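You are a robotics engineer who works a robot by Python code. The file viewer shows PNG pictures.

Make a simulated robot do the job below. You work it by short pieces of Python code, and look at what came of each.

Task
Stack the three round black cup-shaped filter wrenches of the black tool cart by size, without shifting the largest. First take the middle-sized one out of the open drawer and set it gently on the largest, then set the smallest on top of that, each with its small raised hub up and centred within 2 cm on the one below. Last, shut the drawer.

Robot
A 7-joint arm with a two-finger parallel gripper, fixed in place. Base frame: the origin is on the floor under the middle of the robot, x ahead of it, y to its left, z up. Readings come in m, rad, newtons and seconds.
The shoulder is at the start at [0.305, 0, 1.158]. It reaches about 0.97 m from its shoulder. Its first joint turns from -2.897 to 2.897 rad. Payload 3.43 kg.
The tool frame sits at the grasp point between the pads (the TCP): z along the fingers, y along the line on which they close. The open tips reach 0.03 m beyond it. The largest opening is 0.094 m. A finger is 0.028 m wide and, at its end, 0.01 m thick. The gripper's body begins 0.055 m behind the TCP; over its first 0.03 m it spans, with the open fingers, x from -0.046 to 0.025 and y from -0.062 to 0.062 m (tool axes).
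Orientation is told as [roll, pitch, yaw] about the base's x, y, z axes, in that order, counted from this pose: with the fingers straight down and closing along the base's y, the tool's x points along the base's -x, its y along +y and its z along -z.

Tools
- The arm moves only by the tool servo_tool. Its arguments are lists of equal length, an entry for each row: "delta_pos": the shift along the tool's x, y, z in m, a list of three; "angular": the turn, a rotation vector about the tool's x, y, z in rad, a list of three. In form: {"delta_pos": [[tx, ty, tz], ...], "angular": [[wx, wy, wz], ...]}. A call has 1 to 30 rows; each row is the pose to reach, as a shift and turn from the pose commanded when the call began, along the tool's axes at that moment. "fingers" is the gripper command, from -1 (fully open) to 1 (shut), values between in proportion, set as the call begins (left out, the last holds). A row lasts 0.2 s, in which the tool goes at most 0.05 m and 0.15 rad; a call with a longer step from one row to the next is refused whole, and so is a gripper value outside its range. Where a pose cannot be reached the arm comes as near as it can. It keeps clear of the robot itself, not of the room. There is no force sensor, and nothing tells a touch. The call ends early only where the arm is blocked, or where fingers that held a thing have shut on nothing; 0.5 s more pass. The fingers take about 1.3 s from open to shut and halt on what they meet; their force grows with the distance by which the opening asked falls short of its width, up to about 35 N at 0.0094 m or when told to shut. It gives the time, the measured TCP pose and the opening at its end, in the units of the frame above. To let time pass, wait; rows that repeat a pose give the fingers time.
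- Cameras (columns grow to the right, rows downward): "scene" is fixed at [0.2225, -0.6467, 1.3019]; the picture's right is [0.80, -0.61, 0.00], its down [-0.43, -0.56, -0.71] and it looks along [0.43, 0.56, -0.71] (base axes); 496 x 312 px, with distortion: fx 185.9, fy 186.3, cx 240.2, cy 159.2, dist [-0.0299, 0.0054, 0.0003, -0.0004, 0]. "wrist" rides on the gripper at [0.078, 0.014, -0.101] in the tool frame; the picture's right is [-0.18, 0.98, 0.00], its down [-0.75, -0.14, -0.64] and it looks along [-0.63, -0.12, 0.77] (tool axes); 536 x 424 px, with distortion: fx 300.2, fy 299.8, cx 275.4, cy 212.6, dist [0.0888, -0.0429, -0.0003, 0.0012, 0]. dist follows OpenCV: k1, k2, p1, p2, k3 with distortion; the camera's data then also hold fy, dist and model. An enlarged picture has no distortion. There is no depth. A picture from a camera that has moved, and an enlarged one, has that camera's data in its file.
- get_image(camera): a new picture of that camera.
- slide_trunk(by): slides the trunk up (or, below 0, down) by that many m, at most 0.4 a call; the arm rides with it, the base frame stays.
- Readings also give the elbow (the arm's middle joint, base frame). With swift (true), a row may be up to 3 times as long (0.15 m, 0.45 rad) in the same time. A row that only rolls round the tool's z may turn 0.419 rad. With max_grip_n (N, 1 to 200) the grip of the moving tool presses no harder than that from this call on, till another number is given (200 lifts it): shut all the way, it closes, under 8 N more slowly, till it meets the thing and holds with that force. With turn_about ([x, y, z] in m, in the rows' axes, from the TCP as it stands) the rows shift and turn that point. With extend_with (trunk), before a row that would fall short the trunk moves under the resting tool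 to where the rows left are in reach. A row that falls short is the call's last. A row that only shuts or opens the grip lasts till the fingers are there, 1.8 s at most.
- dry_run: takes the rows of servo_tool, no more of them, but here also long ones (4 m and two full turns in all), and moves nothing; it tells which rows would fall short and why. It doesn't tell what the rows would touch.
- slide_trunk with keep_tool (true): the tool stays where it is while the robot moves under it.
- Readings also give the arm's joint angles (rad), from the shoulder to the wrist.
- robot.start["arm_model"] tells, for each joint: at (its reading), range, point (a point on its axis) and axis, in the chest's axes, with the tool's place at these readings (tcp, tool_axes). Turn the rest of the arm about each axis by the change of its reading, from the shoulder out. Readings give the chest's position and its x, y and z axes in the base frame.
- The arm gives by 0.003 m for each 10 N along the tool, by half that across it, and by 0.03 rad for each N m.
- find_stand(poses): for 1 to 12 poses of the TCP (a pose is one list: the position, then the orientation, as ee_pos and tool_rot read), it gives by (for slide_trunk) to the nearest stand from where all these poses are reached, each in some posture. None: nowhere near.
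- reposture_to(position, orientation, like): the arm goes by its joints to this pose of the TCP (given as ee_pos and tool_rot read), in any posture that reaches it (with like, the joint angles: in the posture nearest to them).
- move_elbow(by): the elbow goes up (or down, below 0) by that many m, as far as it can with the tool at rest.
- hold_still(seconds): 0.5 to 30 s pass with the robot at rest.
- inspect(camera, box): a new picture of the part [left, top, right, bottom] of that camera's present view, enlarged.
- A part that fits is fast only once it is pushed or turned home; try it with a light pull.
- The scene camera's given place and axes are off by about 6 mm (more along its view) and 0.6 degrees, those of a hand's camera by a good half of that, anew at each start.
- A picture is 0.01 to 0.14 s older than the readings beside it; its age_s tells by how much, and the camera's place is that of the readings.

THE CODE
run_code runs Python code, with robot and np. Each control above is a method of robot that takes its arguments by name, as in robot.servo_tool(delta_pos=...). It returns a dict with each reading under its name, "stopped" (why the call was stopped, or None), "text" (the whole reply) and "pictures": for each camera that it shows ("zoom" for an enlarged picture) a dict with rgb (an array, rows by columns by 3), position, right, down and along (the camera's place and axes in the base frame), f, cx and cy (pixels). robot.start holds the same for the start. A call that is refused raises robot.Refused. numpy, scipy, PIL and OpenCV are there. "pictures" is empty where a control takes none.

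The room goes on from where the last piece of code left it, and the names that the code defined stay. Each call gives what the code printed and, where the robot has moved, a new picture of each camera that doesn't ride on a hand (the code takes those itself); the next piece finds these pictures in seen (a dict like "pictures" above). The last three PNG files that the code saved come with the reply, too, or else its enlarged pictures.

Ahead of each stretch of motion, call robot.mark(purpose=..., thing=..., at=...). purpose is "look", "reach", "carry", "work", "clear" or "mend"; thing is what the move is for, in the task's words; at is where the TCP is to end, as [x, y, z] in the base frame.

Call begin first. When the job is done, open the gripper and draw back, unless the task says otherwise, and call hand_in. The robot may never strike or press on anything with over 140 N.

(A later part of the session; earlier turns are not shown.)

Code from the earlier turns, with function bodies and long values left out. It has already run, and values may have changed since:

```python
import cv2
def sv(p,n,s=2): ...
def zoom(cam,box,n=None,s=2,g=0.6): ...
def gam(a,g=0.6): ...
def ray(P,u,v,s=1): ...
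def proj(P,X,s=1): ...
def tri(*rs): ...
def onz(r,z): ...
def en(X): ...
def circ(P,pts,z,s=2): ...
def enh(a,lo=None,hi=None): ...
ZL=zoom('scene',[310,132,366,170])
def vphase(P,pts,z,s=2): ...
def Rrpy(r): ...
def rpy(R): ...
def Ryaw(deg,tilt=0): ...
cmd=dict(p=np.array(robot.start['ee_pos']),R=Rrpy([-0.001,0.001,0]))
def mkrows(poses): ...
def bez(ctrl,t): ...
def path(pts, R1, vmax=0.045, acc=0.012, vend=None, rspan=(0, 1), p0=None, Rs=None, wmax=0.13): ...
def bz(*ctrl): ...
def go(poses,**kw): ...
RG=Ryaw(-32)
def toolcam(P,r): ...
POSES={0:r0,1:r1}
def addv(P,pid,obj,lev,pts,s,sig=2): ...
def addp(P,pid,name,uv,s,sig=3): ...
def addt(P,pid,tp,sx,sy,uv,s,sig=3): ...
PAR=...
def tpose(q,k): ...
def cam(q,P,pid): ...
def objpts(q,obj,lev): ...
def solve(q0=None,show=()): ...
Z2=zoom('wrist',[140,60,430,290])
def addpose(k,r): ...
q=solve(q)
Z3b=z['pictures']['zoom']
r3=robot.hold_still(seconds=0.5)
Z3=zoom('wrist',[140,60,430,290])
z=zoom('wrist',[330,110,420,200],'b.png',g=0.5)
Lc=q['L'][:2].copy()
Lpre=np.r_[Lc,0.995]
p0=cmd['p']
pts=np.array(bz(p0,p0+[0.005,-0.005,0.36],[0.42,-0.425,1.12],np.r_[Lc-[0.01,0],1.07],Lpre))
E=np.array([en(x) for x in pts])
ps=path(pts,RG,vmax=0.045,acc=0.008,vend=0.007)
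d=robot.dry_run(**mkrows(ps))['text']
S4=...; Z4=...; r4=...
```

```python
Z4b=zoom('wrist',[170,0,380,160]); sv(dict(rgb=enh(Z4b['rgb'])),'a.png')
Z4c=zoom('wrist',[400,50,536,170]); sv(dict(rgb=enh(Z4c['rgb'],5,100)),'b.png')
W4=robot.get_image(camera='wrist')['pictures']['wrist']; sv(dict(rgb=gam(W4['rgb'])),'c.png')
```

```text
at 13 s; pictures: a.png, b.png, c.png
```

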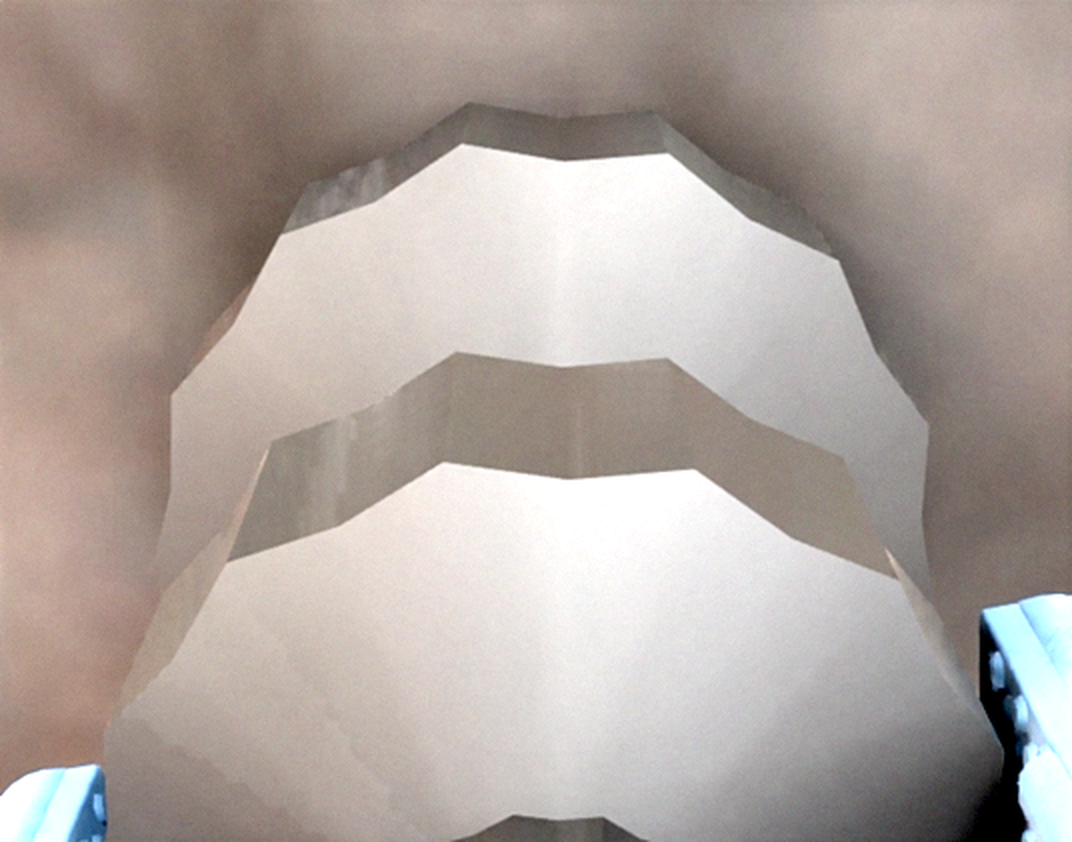

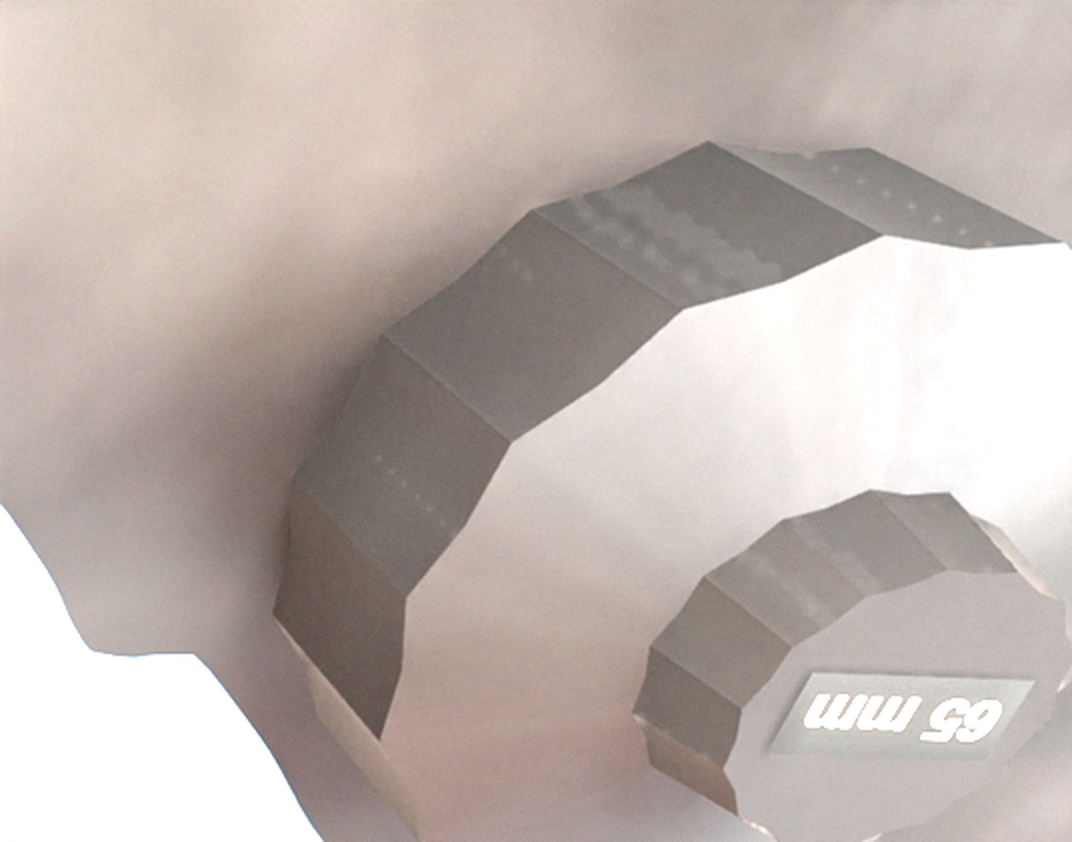

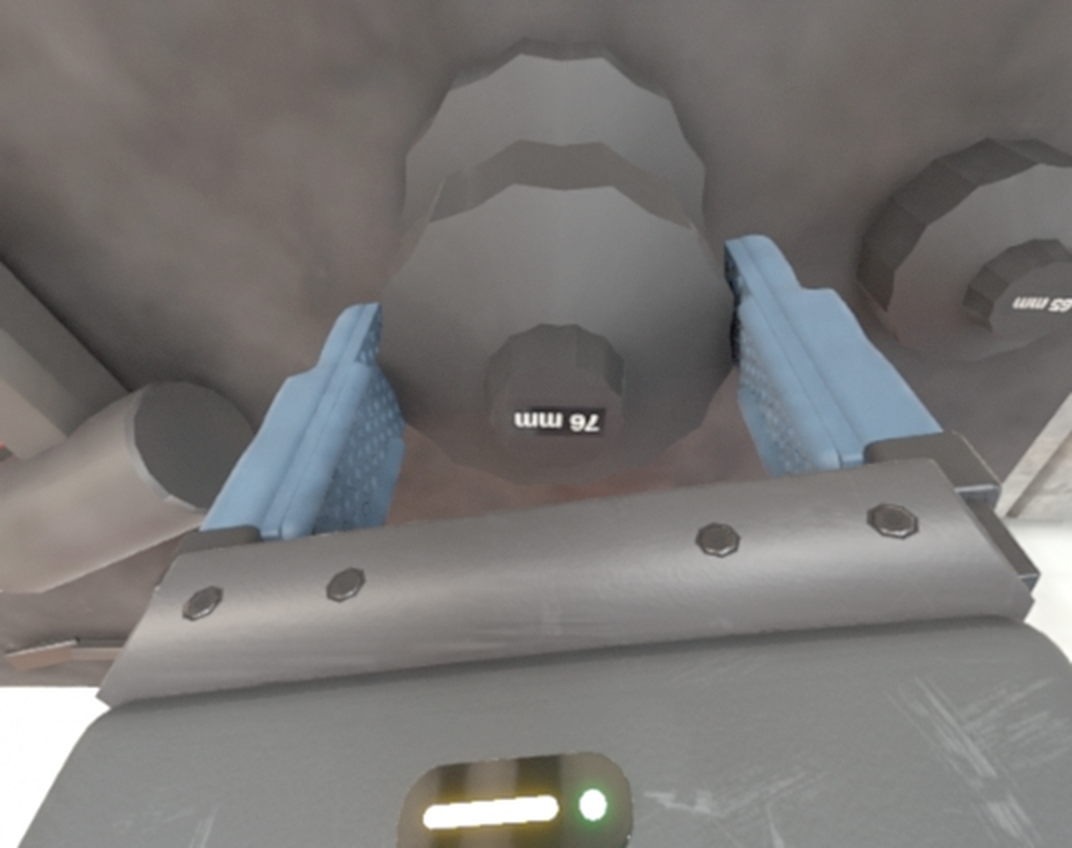

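```python
def addpose(k,r):
    POSES[k]=r; PAR['dp%s'%k]=(np.zeros(3),0.0008); PAR['dr%s'%k]=(np.zeros(3),0.0025); q.setdefault('dp%s'%k,np.zeros(3)); q.setdefault('dr%s'%k,np.zeros(3))
for k in (0,1,2): addpose(k,POSES[k])
addpose(4,r4)
PAR['M4']=(np.array([0.7296,-0.504,-0.108,0.956,0,0]),None)
addv(Z4b,4,'L','rim',[(171,397),(281,235),(462,143),(667,153),(839,261),(929,425)],2,3); addv(Z4b,4,'L','bot',[(308,183),(470,102),(654,111)],2,3)
addv(Z4b,4,'M4','rim',[(227,563),(443,462),(694,469),(898,579),(1003,752)],2,3); addv(Z4b,4,'M4','bot',[(271,441),(457,352),(668,358),(842,457)],2,3)
addv(Z4,4,'M4','hub',[(513,621)],2,3); addv(Z4,4,'M4','rim',[(781,630),(324,697)],2,3)
addv(Z4c,4,'S','rim',[(381,741),(406,598),(511,441),(683,310),(883,236),(1064,242)],2,4); addv(Z4c,4,'S','bot',[(273,612),(292,480),(383,336),(532,211),(709,141),(869,148)],2,4); addv(Z4c,4,'S','hub',[(902,716)],2,4)
addv(S4,None,'M4','rim',[(531,365),(549,412),(605,459),(686,495),(772,509)],3,3); addv(S4,None,'M4','bot',[(488,460),(504,508),(559,556),(638,591)],3,3); addv(S4,None,'M4','hub',[(762,322)],3,3)
q=solve(q,show=('sp','sr','wp','wr','h','ztop','zdr','L','S','M','M4','rad','dp4','dr4'))
p,R=tpose(q,4); print(p,'in tool',R.T@(q['M4'][[0,1,3]]-p))
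# hub base of L
Cq=cam(q,ZL,None)
for z in (0.912,0.914,0.916,0.918): print(z,circ(Cq,[(666,360),(677,393),(718,430),(772,457),(832,470),(888,464),(919,446)],z,3))
```

```text
cost 41.97134356734002 n 367 max 4.155923245127553
sp [-0.0063 -0.0079  0.0021] +- [0.0016 0.0018 0.0018]
sr [-0.0021  0.0053 -0.0052] +- [0.0018 0.0017 0.0027]
wp [-0.0005 -0.0022 -0.001 ] +- [0.0009 0.0005 0.0015]
wr [ 0.0001 -0.0022  0.0016] +- [0.0021 0.0021 0.0026]
h [0.0273 0.0479] +- [0.0001 0.0003]
ztop [0.8811] +- [0.0017]
zdr [0.5451] +- [0.0018]
L [ 0.7288 -0.503  -0.1105] +- [0.0011 0.0009 0.003 ]
S [ 0.8409 -0.4046 -0.1084] +- [0.0014 0.001  0.0043]
M [ 0.4012 -0.4211 -0.1089] +- [0.0009 0.001  0.0033]
M4 [ 0.7283 -0.503  -0.1005  0.9558  0.0002  0.0061] +- [0.0011 0.0009 0.0042 0.0017 0.0051 0.0058]
rad [0.0493 0.0408 0.0352] +- [0.0001 0.0002 0.0002]
dp4 [ 0.0003  0.0002 -0.0005] +- [0.0007 0.0007 0.0007]
dr4 [ 0.0001 -0.0007  0.0014] +- [0.0021 0.0022 0.002 ]
[ 0.7295 -0.5024  0.9965] in tool [ 0.0007 -0.0013  0.0407]
0.912 (array([ 0.735 , -0.5012]), np.float64(0.0321), np.float64(0.0001))
0.914 (array([ 0.7324, -0.502 ]), np.float64(0.032), np.float64(0.0001))
0.916 (array([ 0.7297, -0.5028]), np.float64(0.0318), np.float64(0.0001))
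0.918 (array([ 0.7271, -0.5035]), np.float64(0.0316), np.float64(0.0001))
at 13 s; pictures: none, as the robot has not moved
```

```python
def gray(P): return cv2.GaussianBlur(cv2.cvtColor(P['rgb'],cv2.COLOR_RGB2GRAY).astype(np.float32),(0,0),0.8)
def track(P0,P1,uv,s,hw=14,sr=90):
    g0,g1=gray(P0),gray(P1); u,v=int(round(uv[0]/s)),int(round(uv[1]/s))
    T=g0[v-hw:v+hw+1,u-hw:u+hw+1]; m=cv2.matchTemplate(g1,T,cv2.TM_CCOEFF_NORMED)
    yy,xx=np.mgrid[:m.shape[0],:m.shape[1]]; mm=np.where((abs(xx+hw-u)<=sr)&(abs(yy+hw-v)<=sr),m,-1)
    j,i=np.unravel_index(mm.argmax(),m.shape); f=lambda a,b,c:0.5*(a-c)/(a-2*b+c)
    d=np.array([i+f(*m[j,i-1:i+2])+hw-u,j+f(*m[j-1:j+2,i])+hw-v])
    return np.array(uv)+d*s,round(float(m[j,i]),3)
def dz_scene(P0,P1,uv,X,s=3,hw=14):
    uv1,sc=track(P0,P1,uv,s,hw); Cq=cam(q,P0,None); zs=np.linspace(-0.08,0.02,2001)
    pp=proj(Cq,X+np.outer(zs,[0,0,1]),s)-proj(Cq,X,s); er=np.linalg.norm(pp-(uv1-uv),axis=1); i=er.argmin()
    return round(zs[i],5),(uv1-uv-pp[i]).round(1),sc
P4=cmd['p'].copy()
tgt=P4+[0.0005,0,-0.030]
robot.mark(purpose='carry',thing='middle-sized filter wrench onto the largest',at=(P4+[0.0005,0,-0.045]).tolist())
ps=path(bz(cmd['p'],tgt),RG,vmax=0.008,acc=0.005,vend=0.0012); print(len(ps))
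r5=go(ps)
def look():
    Zw=zoom('wrist',[140,40,430,270]); sv(dict(rgb=enh(Zw['rgb'])),'a.png')
    Ss=zoom('scene',[305,100,395,172]); sv(dict(rgb=enh(Ss['rgb'],10,100)),'b.png',3)
    return Zw,Ss
Z5,S5=look()
XM4=objpts(q,'M4','hub')[0]
print(dz_scene(S4,S5,(762,322),XM4),track(Z4,Z5,(513,621),2,40,20),Z5['position']-Z4['position'])
```

```text
8
time: 14.7
ee_pos: [0.7303, -0.5026, 0.9686]
tool_rot: [0.003, -0.002, -0.558]
gripper_width: 0.0836
joint angles: [0.274, 1.567, 1.52, 1.278, -1.55, -1.62, -0.993]
elbow: [0.681, -0.1488, 1.1577]
joints allow a turn about the tool's z of: [3.84, -1.92]
trunk travel left (down, up): [-0.273, 0.217]
chest position: [0.3078, -0.001, 1.1569]
chest axes: [[1.0, 0.0, -0.0015], [0.0, 1.0, 0.0005], [0.0015, -0.0005, 1.0]]
cmd [ 0.7301 -0.5029  0.965 ] [ 0.      0.     -0.5585] err [0.0002 0.0003 0.0036]
(np.float64(-0.02705), array([-0. , -0.1]), 0.989) (array([512.9971, 621.0248]), 1.0) [ 0.001   0.0004 -0.0271]
at 15 s; pictures: scene, a.png, b.png
```

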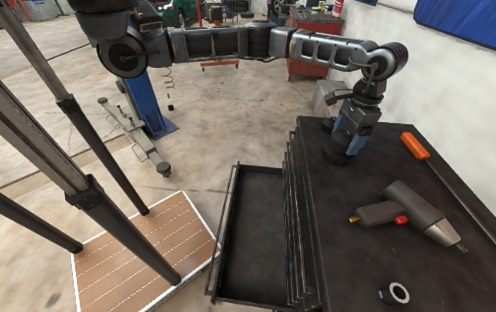

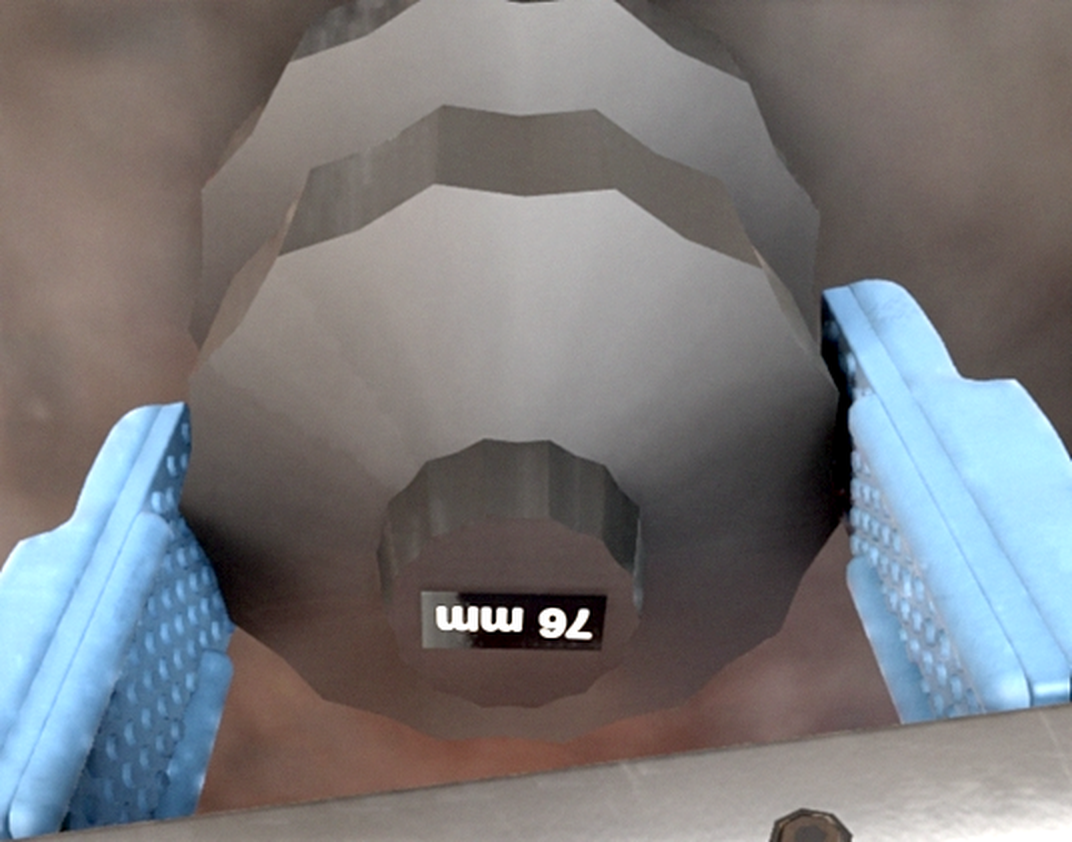

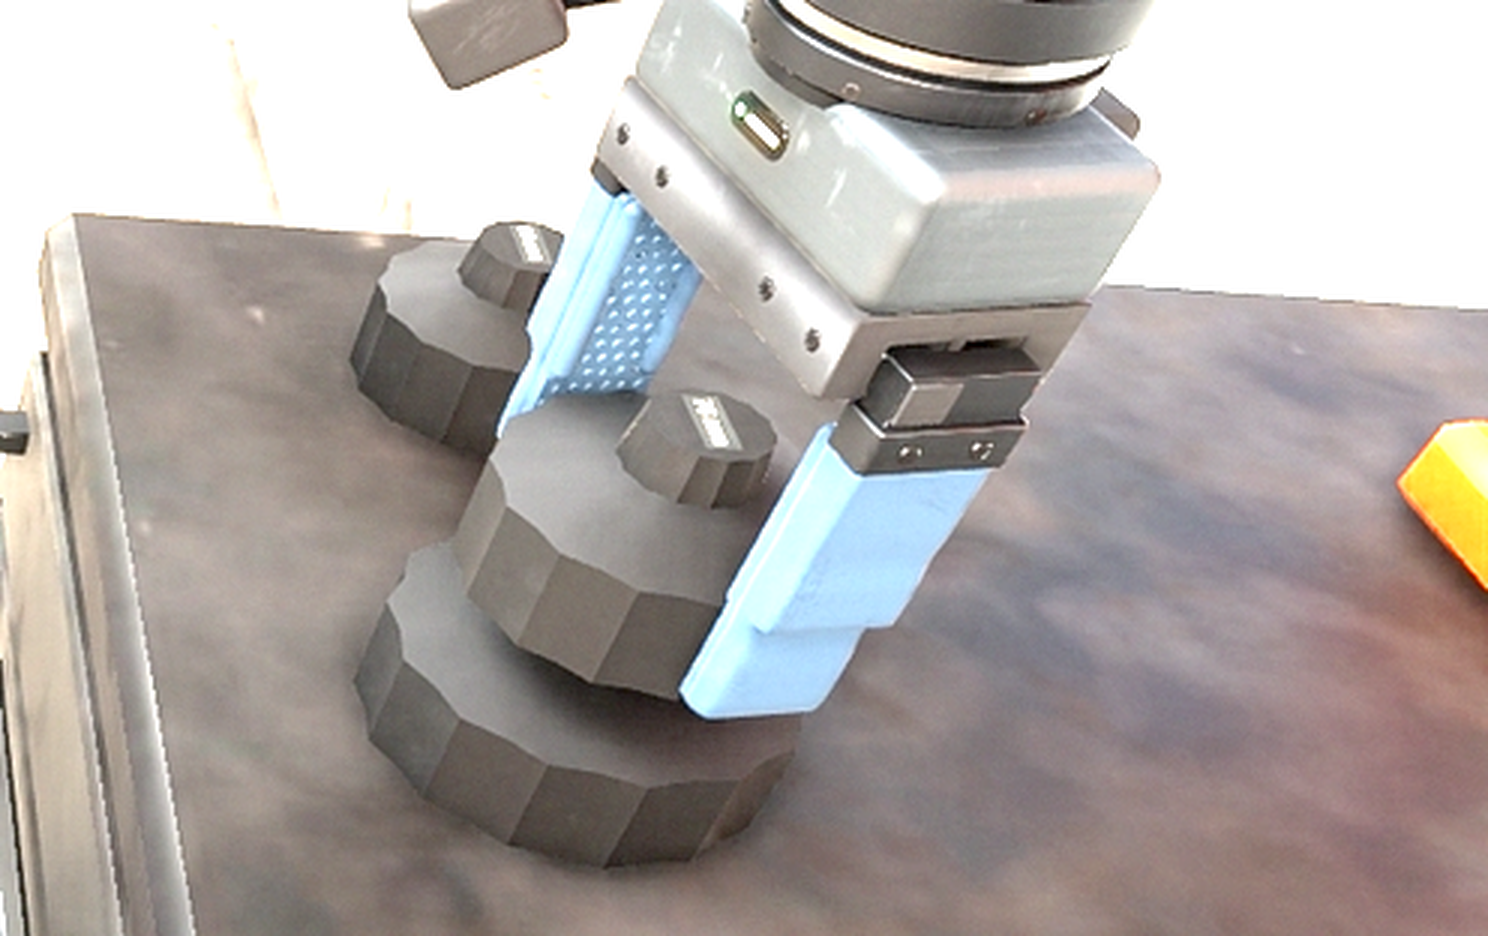

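```python
tgt=cmd['p']+[0,0,-0.002]
robot.mark(purpose='carry',thing='middle-sized filter wrench onto the largest',at=tgt.tolist())
r6=go([(tgt,RG)])
Z6,S6=look()
print(dz_scene(S4,S6,(762,322),XM4),track(Z4,Z6,(513,621),2,40,20),Z6['position']-Z4['position'])
print(track(Z5,Z6,(203,191),2,14,20),track(Z5,Z6,(748,82),2,14,20),track(S5,S6,(712,421),3,14,20),track(S5,S6,(760,125),3,14,20))
```

```text
time: 15.1
ee_pos: [0.7303, -0.5026, 0.9686]
tool_rot: [0.003, -0.002, -0.558]
gripper_width: 0.0836
joint angles: [0.276, 1.567, 1.518, 1.278, -1.548, -1.62, -0.993]
elbow: [0.681, -0.1488, 1.1577]
joints allow a turn about the tool's z of: [3.84, -1.92]
trunk travel left (down, up): [-0.273, 0.217]
chest position: [0.3067, -0.0, 1.1569]
chest axes: [[1.0, 0.0, -0.0014], [0.0, 1.0, 0.0004], [0.0014, -0.0004, 1.0]]
cmd [ 0.7301 -0.5029  0.963 ] [ 0.      0.     -0.5585] err [0.0002 0.0003 0.0056]
(np.float64(-0.02705), array([-0., -0.]), 0.989) (array([512.9964, 621.0285]), 1.0) [ 0.001   0.0004 -0.0271]
(array([202.9986, 190.9924]), 0.99) (array([748.042 ,  81.9485]), 0.999) (array([712.0123, 421.0452]), 1.0) (array([760.0088, 124.9954]), 1.0)
at 15 s; pictures: scene, a.png, b.png
```

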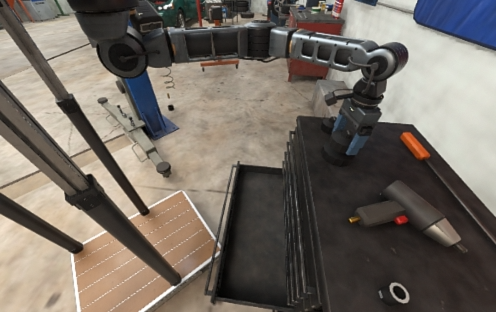

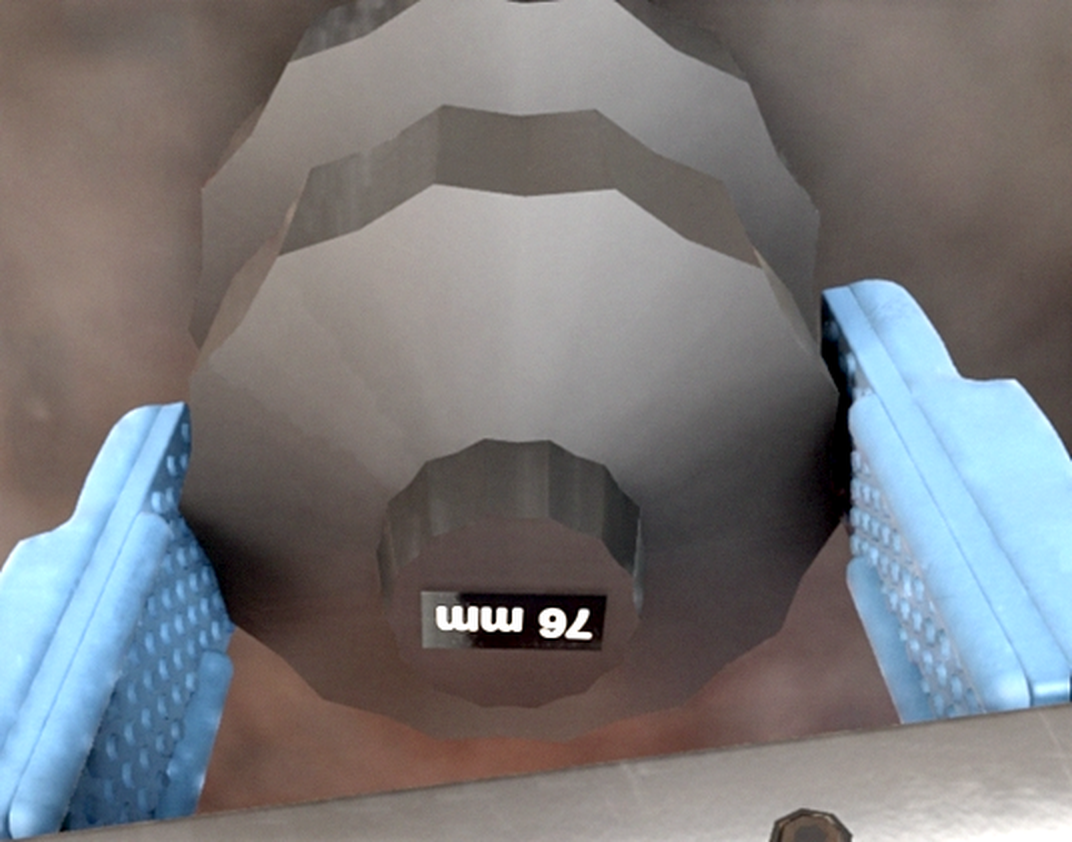

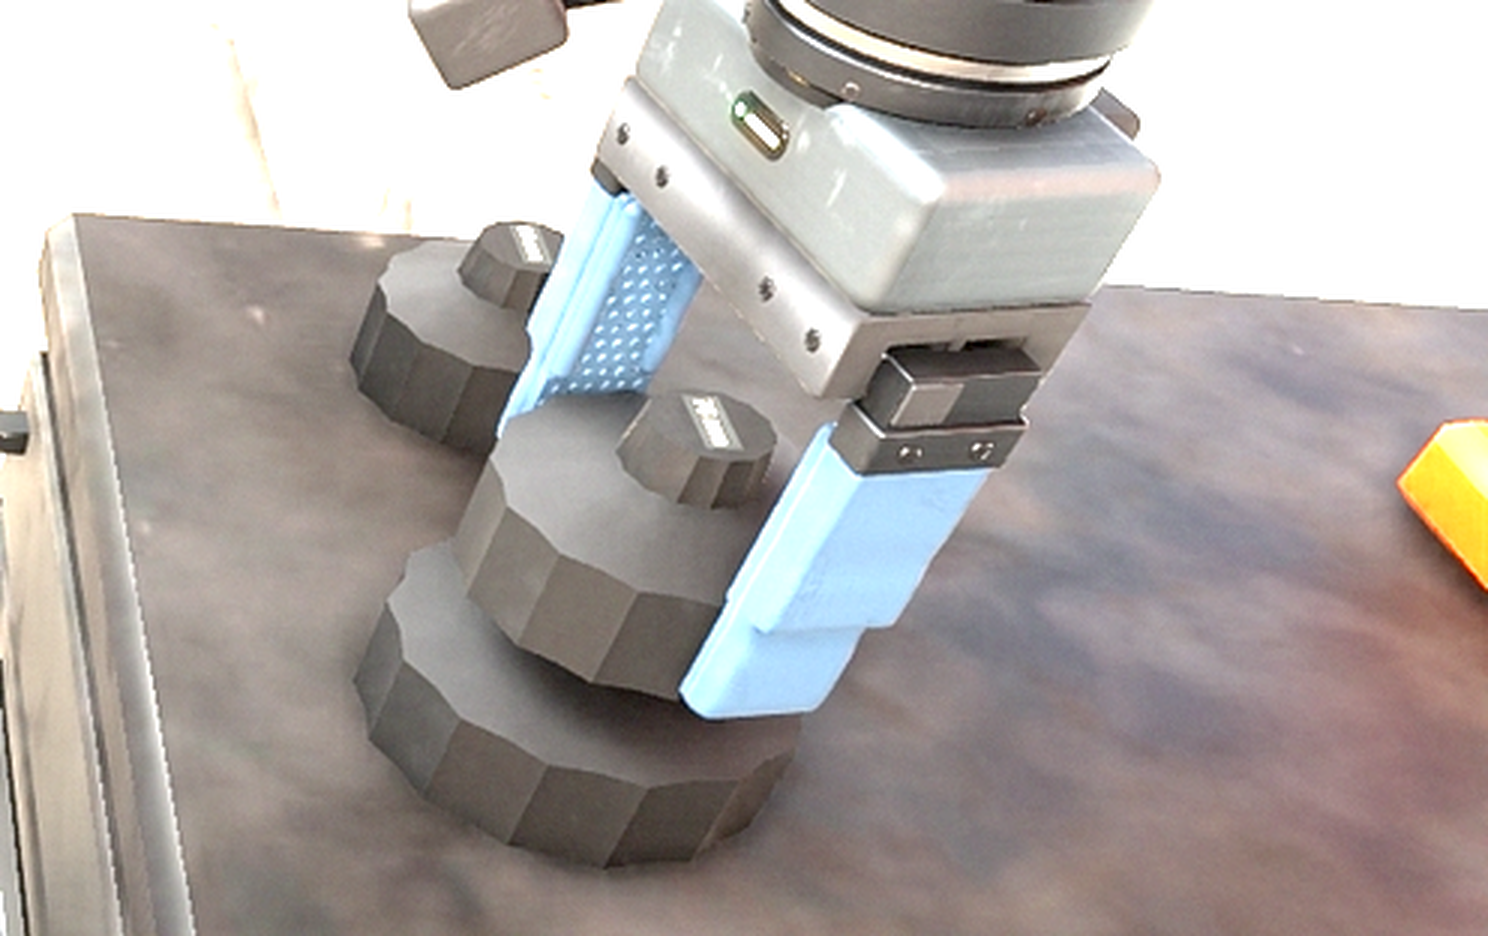

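```python
Z6,S6=look()
dz=dz_scene(S4,S6,(762,322),XM4); print(dz)
if abs(dz[0]+0.02705)<0.0003:
    robot.mark(purpose='clear',thing='middle-sized filter wrench',at=[0.7301,-0.5029,1.02])
    r7=go([(cmd['p']+[0,0,0.003],RG)],fingers=-1)
    Z7,S7=look(); print(dz_scene(S4,S7,(762,322),XM4))
```

```text
(np.float64(-0.02705), array([-0., -0.]), 0.988)
time: 15.8
ee_pos: [0.7291, -0.5026, 0.9669]
tool_rot: [0.004, 0.0, -0.558]
gripper_width: 0.0937
joint angles: [0.274, 1.566, 1.52, 1.278, -1.548, -1.62, -0.991]
elbow: [0.6775, -0.1481, 1.157]
joints allow a turn about the tool's z of: [3.84, -1.92]
trunk travel left (down, up): [-0.273, 0.217]
chest position: [0.307, -0.0003, 1.1565]
chest axes: [[1.0, 0.0, -0.0016], [0.0, 1.0, 0.0006], [0.0016, -0.0006, 1.0]]
cmd [ 0.7301 -0.5029  0.966 ] [ 0.      0.     -0.5585] err [-0.001   0.0003  0.0009]
(np.float64(-0.027), array([ 0.1, -0. ]), 0.989)
at 16 s; pictures: scene, a.png, b.png
```

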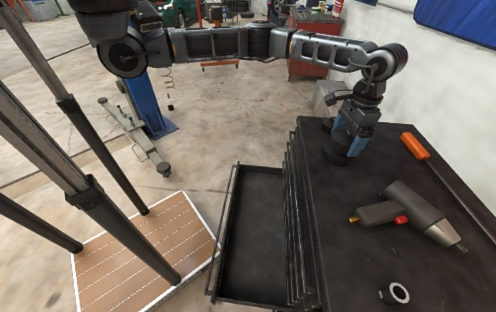

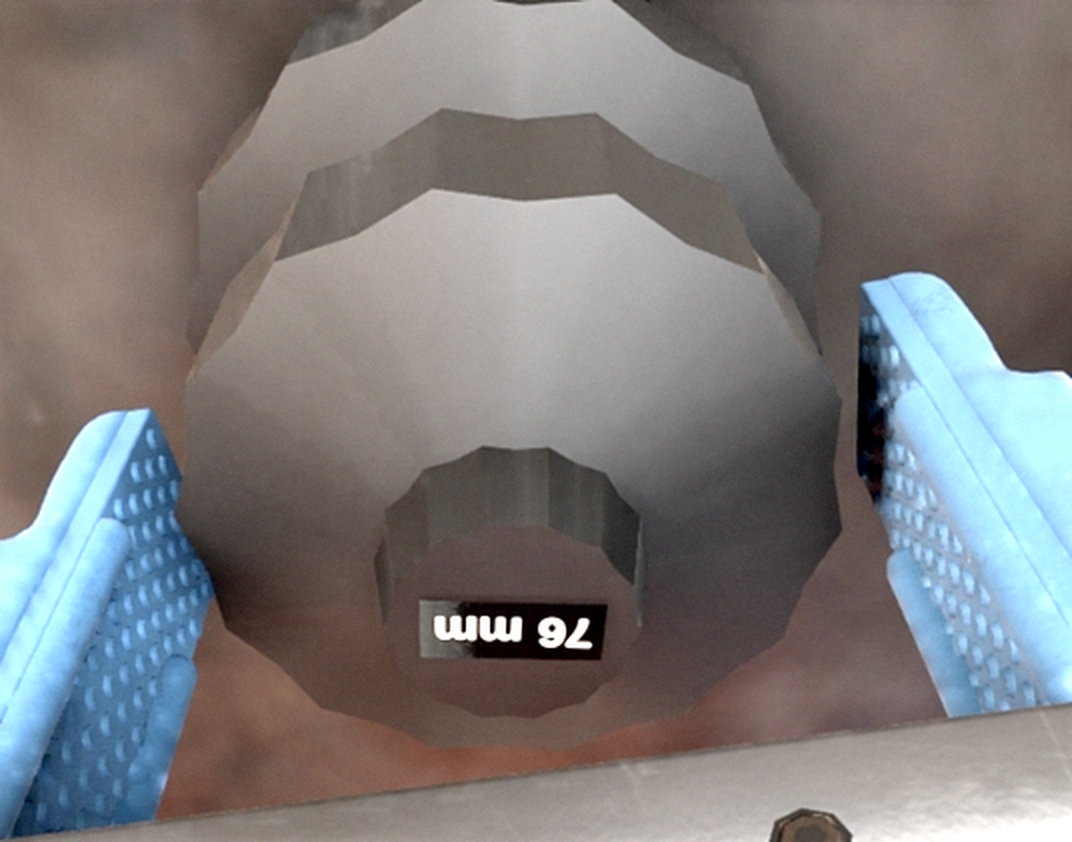

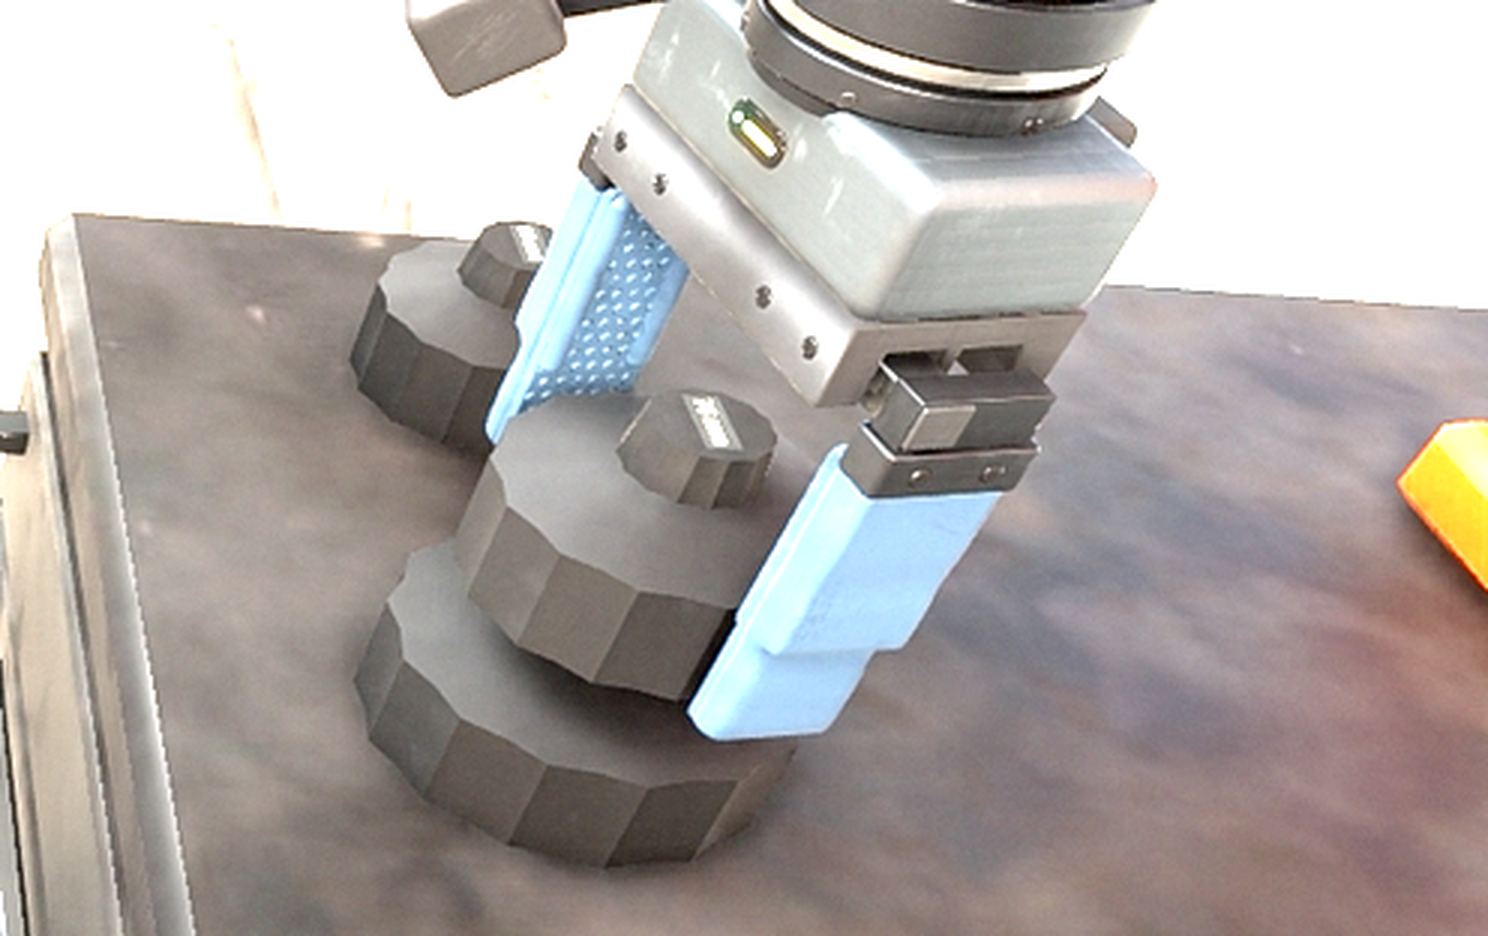

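```python
Sg=np.array([0.8417,-0.4043,0.918]); p0=cmd['p'].copy()
a0=np.r_[p0[:2],0.992]; a1=np.r_[Sg[:2],0.965]
pts=np.array(bz(p0,a0)+bz(a0,np.r_[p0[:2],1.06],np.r_[Sg[:2],1.07],a1)[1:]+bz(a1,Sg)[1:])
dd=np.linalg.norm(pts[:,:2]-p0[:2],axis=1); print([(x,round(np.interp(x,dd,pts[:,2]),3)) for x in (0.004,0.03,0.06,0.08,0.11,0.13,0.145)])
ps=path(pts,RG,vmax=0.028,acc=0.007,vend=0.004); print(len(ps))
d=robot.dry_run(**mkrows(ps))['text']; print(d)
if 'every row' in d:
    robot.mark(purpose='reach',thing='smallest filter wrench',at=Sg.tolist())
    r8=go(ps)
    Z8,S8=look()
```

```text
[(0.004, np.float64(1.01)), (0.03, np.float64(1.035)), (0.06, np.float64(1.043)), (0.08, np.float64(1.043)), (0.11, np.float64(1.034)), (0.13, np.float64(1.019)), (0.145, np.float64(0.992))]
16
every row is in reach
time: 19.3
ee_pos: [0.8427, -0.4032, 0.9192]
tool_rot: [0.003, 0.0, -0.558]
gripper_width: 0.0937
joint angles: [0.082, 1.51, 1.562, 1.206, -1.508, -1.559, -0.73]
elbow: [0.7042, -0.0721, 1.1329]
joints allow a turn about the tool's z of: [3.665, -2.269]
trunk travel left (down, up): [-0.273, 0.217]
chest position: [0.3072, -0.001, 1.1564]
chest axes: [[1.0, 0.0, -0.0017], [0.0, 1.0, 0.0003], [0.0017, -0.0003, 1.0]]
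cmd [ 0.8417 -0.4043  0.918 ] [ 0.      0.     -0.5585] err [0.001  0.0011 0.0012]
at 19 s; pictures: scene, a.png, b.png
```

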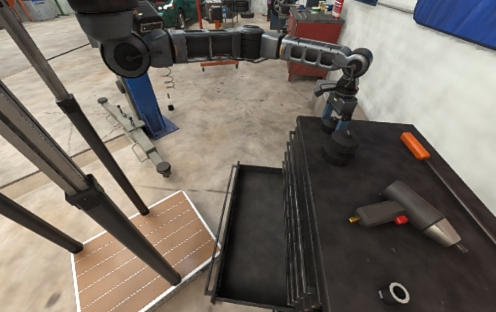

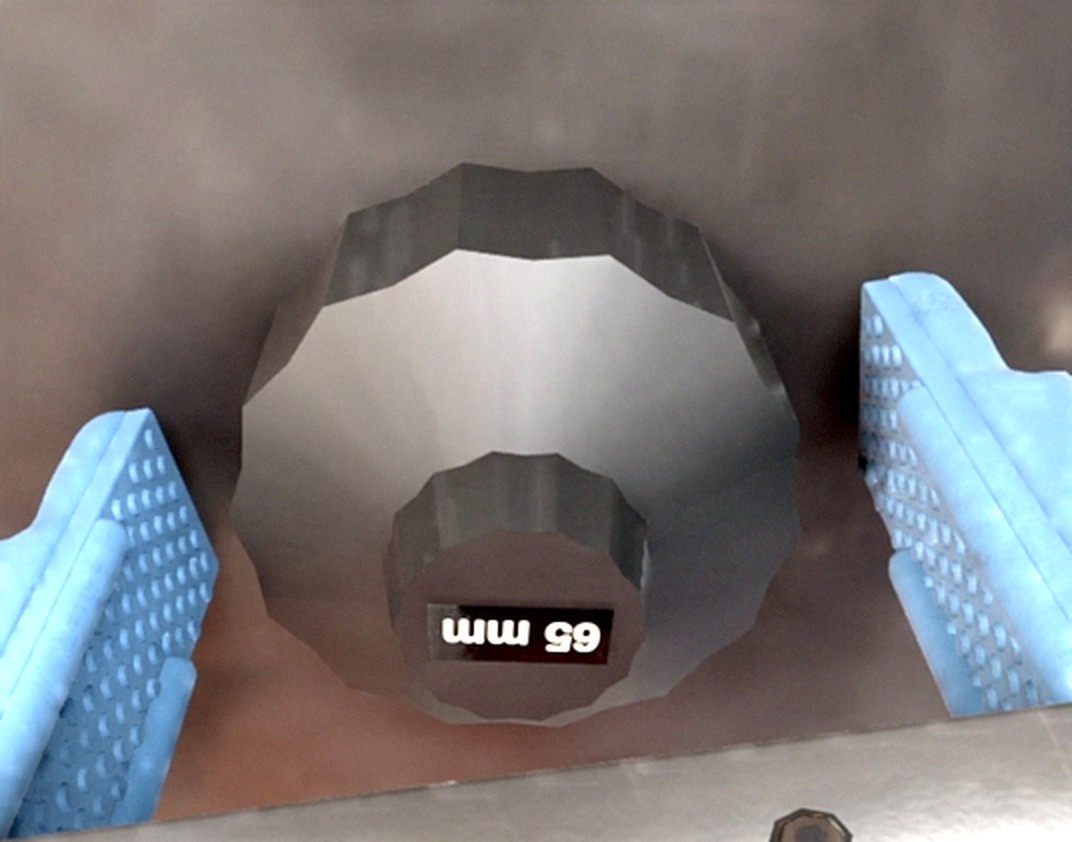

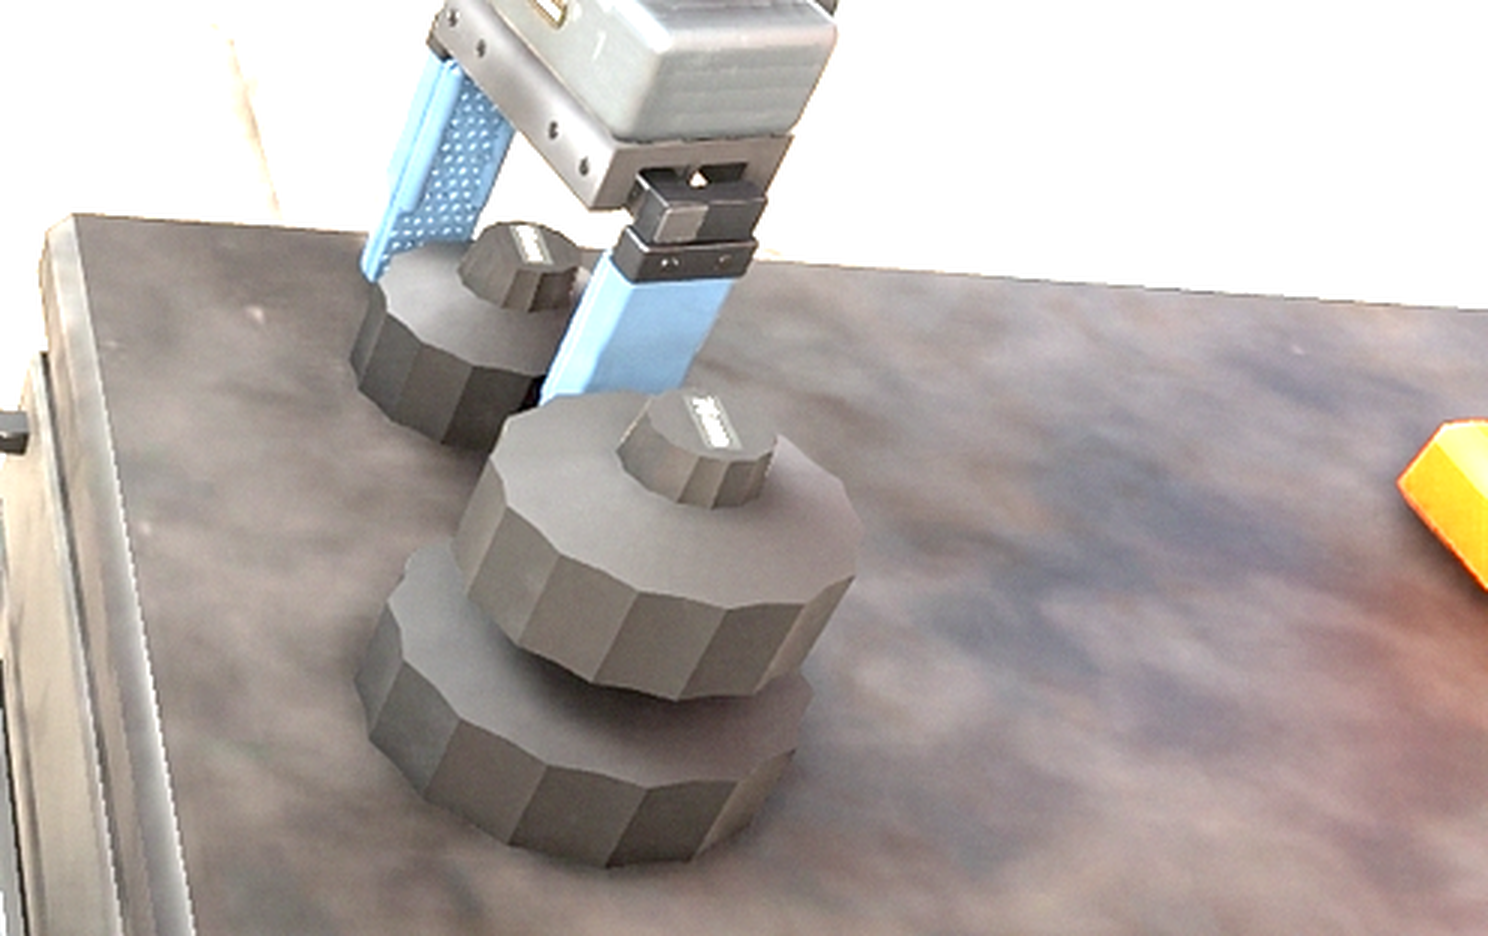

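```python
robot.mark(purpose='reach',thing='smallest filter wrench',at=Sg.tolist())
r9=go([(cmd['p'],RG)],fingers=1,max_grip_n=20)
Z9,S9=look()
p0=cmd['p'].copy(); Spre=np.array([0.7298,-0.5029,1.032]); a0=p0+[0,0,0.03]
pts=np.array(bz(p0,a0)+bz(a0,np.r_[p0[:2],1.065],np.r_[Spre[:2],1.085],Spre)[1:])
dd=np.linalg.norm(pts[:,:2]-Spre[:2],axis=1); print([(x,round(np.interp(x,dd[::-1],pts[::-1,2]),3)) for x in (0.004,0.03,0.06,0.08,0.11,0.13,0.145)])
ps=path(pts,RG,vmax=0.028,acc=0.007,vend=0.004); print(len(ps))
d=robot.dry_run(**mkrows(ps))['text']; print(d)
if 'every row' in d and 0.064<r9['gripper_width']<0.075:
    robot.mark(purpose='carry',thing='smallest filter wrench onto the middle-sized one',at=[0.7298,-0.5029,1.013])
    r10=go(ps)
    Z10=zoom('wrist',[140,20,430,270]); sv(dict(rgb=enh(Z10['rgb'])),'a.png')
    S10=zoom('scene',[305,100,395,172]); sv(dict(rgb=enh(S10['rgb'],10,100)),'b.png',3)
```

```text
time: 21.2
ee_pos: [0.8412, -0.4042, 0.9182]
tool_rot: [0.003, -0.002, -0.558]
gripper_width: 0.0713
joint angles: [0.08, 1.508, 1.56, 1.21, -1.504, -1.559, -0.731]
elbow: [0.7035, -0.0718, 1.1345]
joints allow a turn about the tool's z of: [3.665, -2.269]
trunk travel left (down, up): [-0.273, 0.217]
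chest position: [0.3072, -0.001, 1.1564]
chest axes: [[1.0, 0.0, -0.0017], [0.0, 1.0, 0.0004], [0.0017, -0.0004, 1.0]]
cmd [ 0.8417 -0.4043  0.918 ] [ 0.      0.     -0.5585] err [-0.0005  0.0001  0.0002]
[(0.004, np.float64(1.045)), (0.03, np.float64(1.059)), (0.06, np.float64(1.058)), (0.08, np.float64(1.052)), (0.11, np.float64(1.034)), (0.13, np.float64(1.012)), (0.145, np.float64(0.98))]
15
every row is in reach
time: 25.1
ee_pos: [0.7305, -0.5024, 1.0335]
tool_rot: [0.001, -0.002, -0.557]
gripper_width: 0.0707
joint angles: [0.281, 1.653, 1.468, 1.258, -1.614, -1.693, -0.986]
elbow: [0.6818, -0.1498, 1.1938]
joints allow a turn about the tool's z of: [3.84, -1.92]
trunk travel left (down, up): [-0.273, 0.217]
chest position: [0.3071, -0.0013, 1.1569]
chest axes: [[1.0, 0.0, -0.0017], [0.0, 1.0, 0.0006], [0.0017, -0.0006, 1.0]]
cmd [ 0.7298 -0.5029  1.032 ] [ 0.      0.     -0.5585] err [0.0007 0.0005 0.0015]
at 25 s; pictures: scene, a.png, b.png
```

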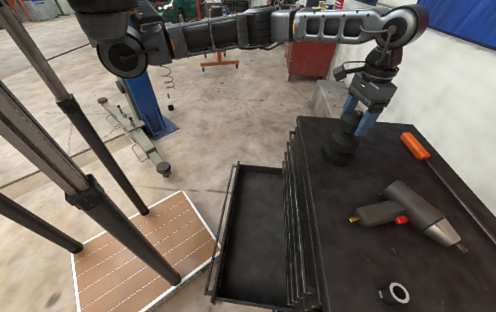

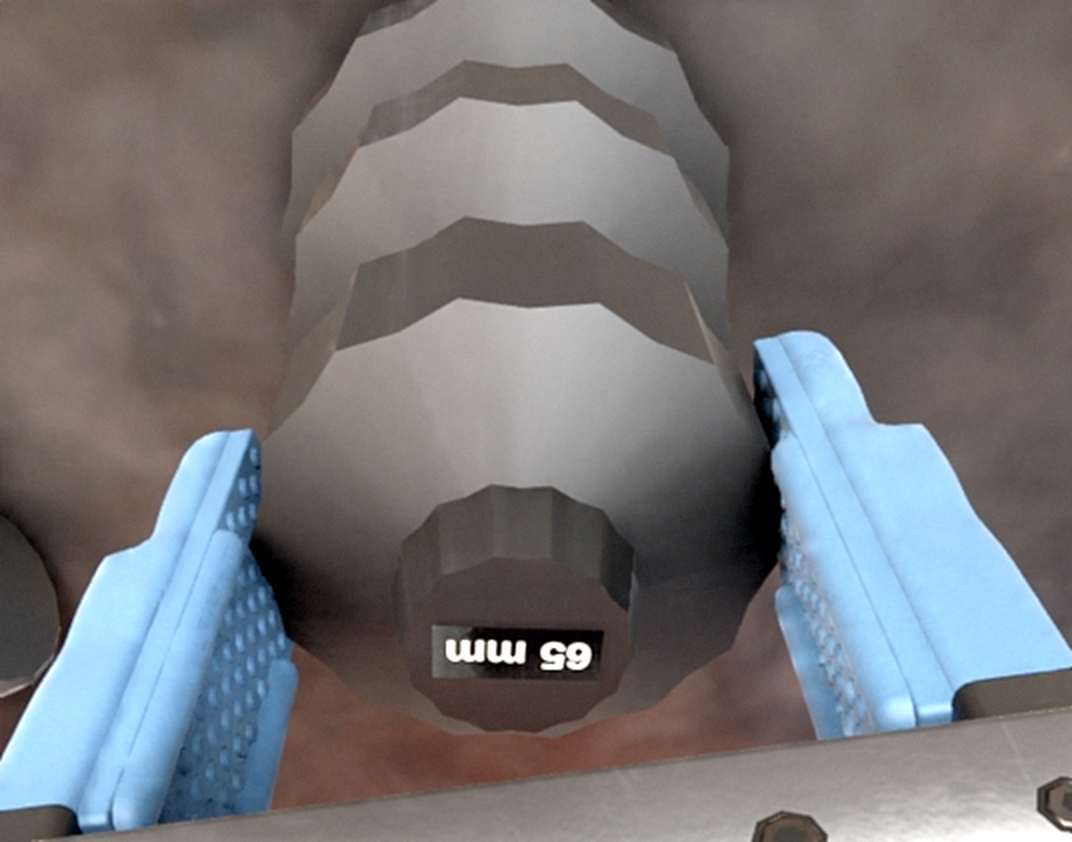

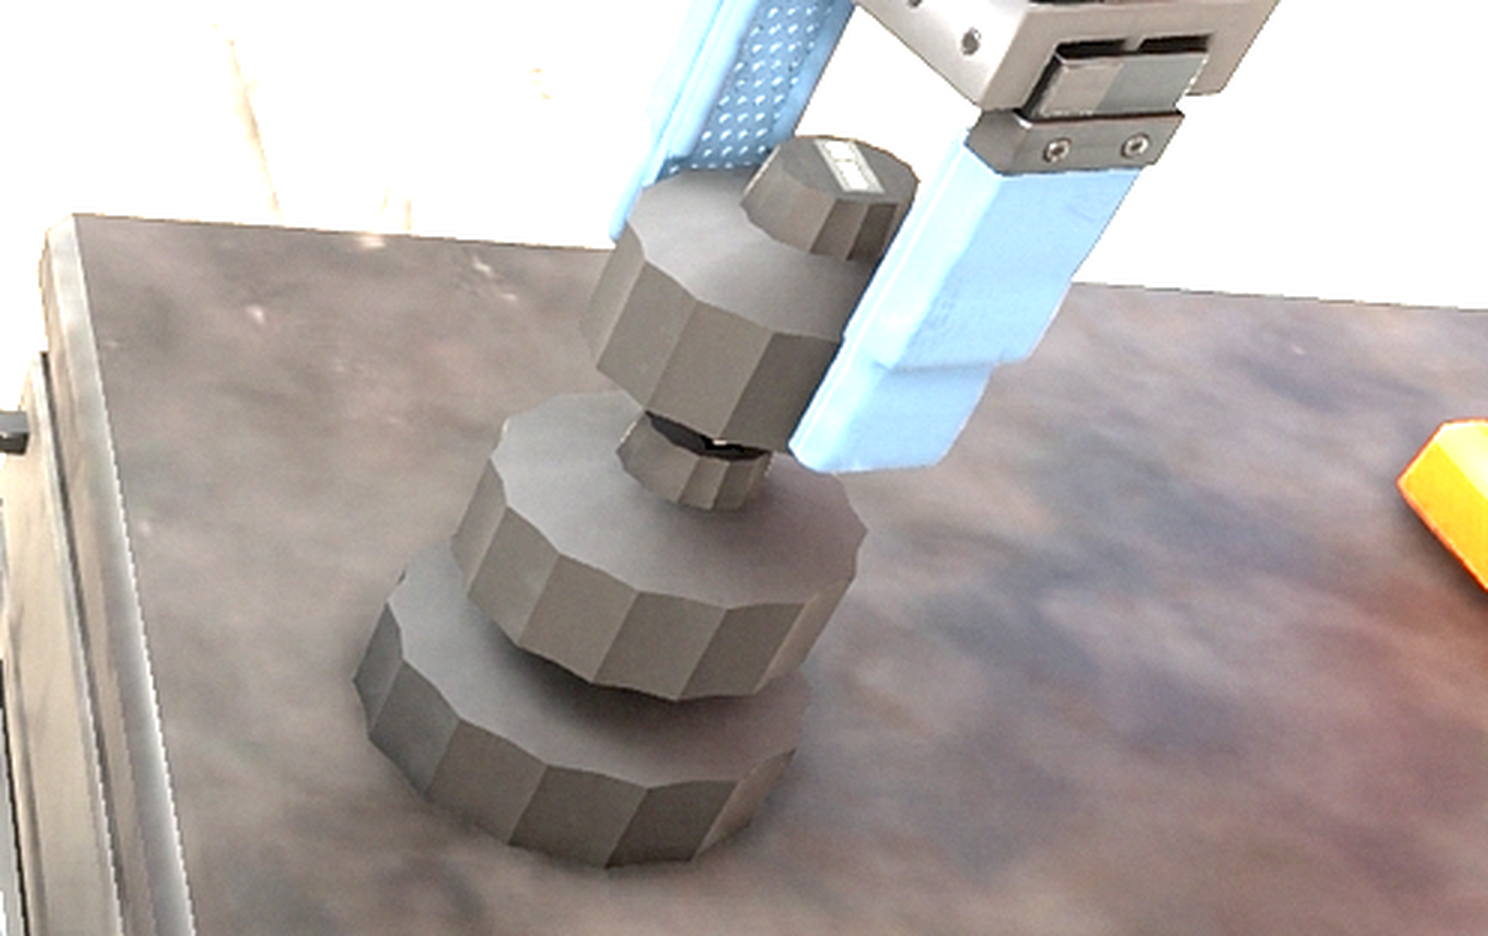

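```python
addpose(10,r10)
PAR['Mf']=(np.array([0.7285,-0.503,-0.1,0.929,0,0]),None); PAR['S10']=(np.array([0.729,-0.503,-0.1,0.994,0,0]),None)
addv(Z10,10,'L','rim',[(293,131),(357,38),(672,51),(729,148)],2,3)
addv(Z10,10,'Mf','rim',[(296,238),(357,147),(460,97),(576,100),(673,157),(728,252)],2,3); addv(Z10,10,'Mf','bot',[(465,60),(568,64),(373,107)],2,3)
addv(Z10,10,'S10','rim',[(334,351),(458,297),(599,303),(715,364)],2,3); addv(Z10,10,'S10','bot',[(358,265),(465,217),(584,221),(684,275)],2,3); addv(Z10,10,'S10','hub',[(517,653)],2,3)
addv(S10,None,'Mf','rim',[(491,458),(507,505),(560,552),(637,590),(723,609),(803,603),(855,574),(866,529),(505,419)],3,3); addv(S10,None,'Mf','bot',[(451,543),(467,594),(518,642),(593,680),(678,700),(755,695)],3,3); addv(S8,None,'Mf','hub',[(712,421)],3,3)
addv(S10,None,'S10','rim',[(626,221),(644,260),(696,299),(770,329),(644,189)],3,3); addv(S10,None,'S10','bot',[(597,365),(646,406),(717,435)],3,3); addv(S10,None,'S10','hub',[(848,166)],3,3)
q=solve(q,show=('h','ztop','L','Mf','S10'))
print('offset',q['S10'][:2]-q['Mf'][:2],'gap',q['S10'][3]-q['Mf'][3]-q['h'][1])
```

```text
cost 51.53193948409431 n 467 max 4.130993112326394
h [0.0272 0.0478] +- [0.0001 0.0002]
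ztop [0.8815] +- [0.0017]
L [ 0.7288 -0.5033 -0.1106] +- [0.001  0.0008 0.0029]
Mf [ 0.7291 -0.5034 -0.1049  0.9293 -0.002  -0.0019] +- [0.001  0.0009 0.0068 0.0017 0.0076 0.0095]
S10 [ 0.7297 -0.5037 -0.1136  0.9949 -0.0015  0.0053] +- [0.001  0.0009 0.008  0.0016 0.0076 0.0087]
offset [ 0.0006 -0.0002] gap 0.01776752665324078
at 25 s; pictures: none, as the robot has not moved
```

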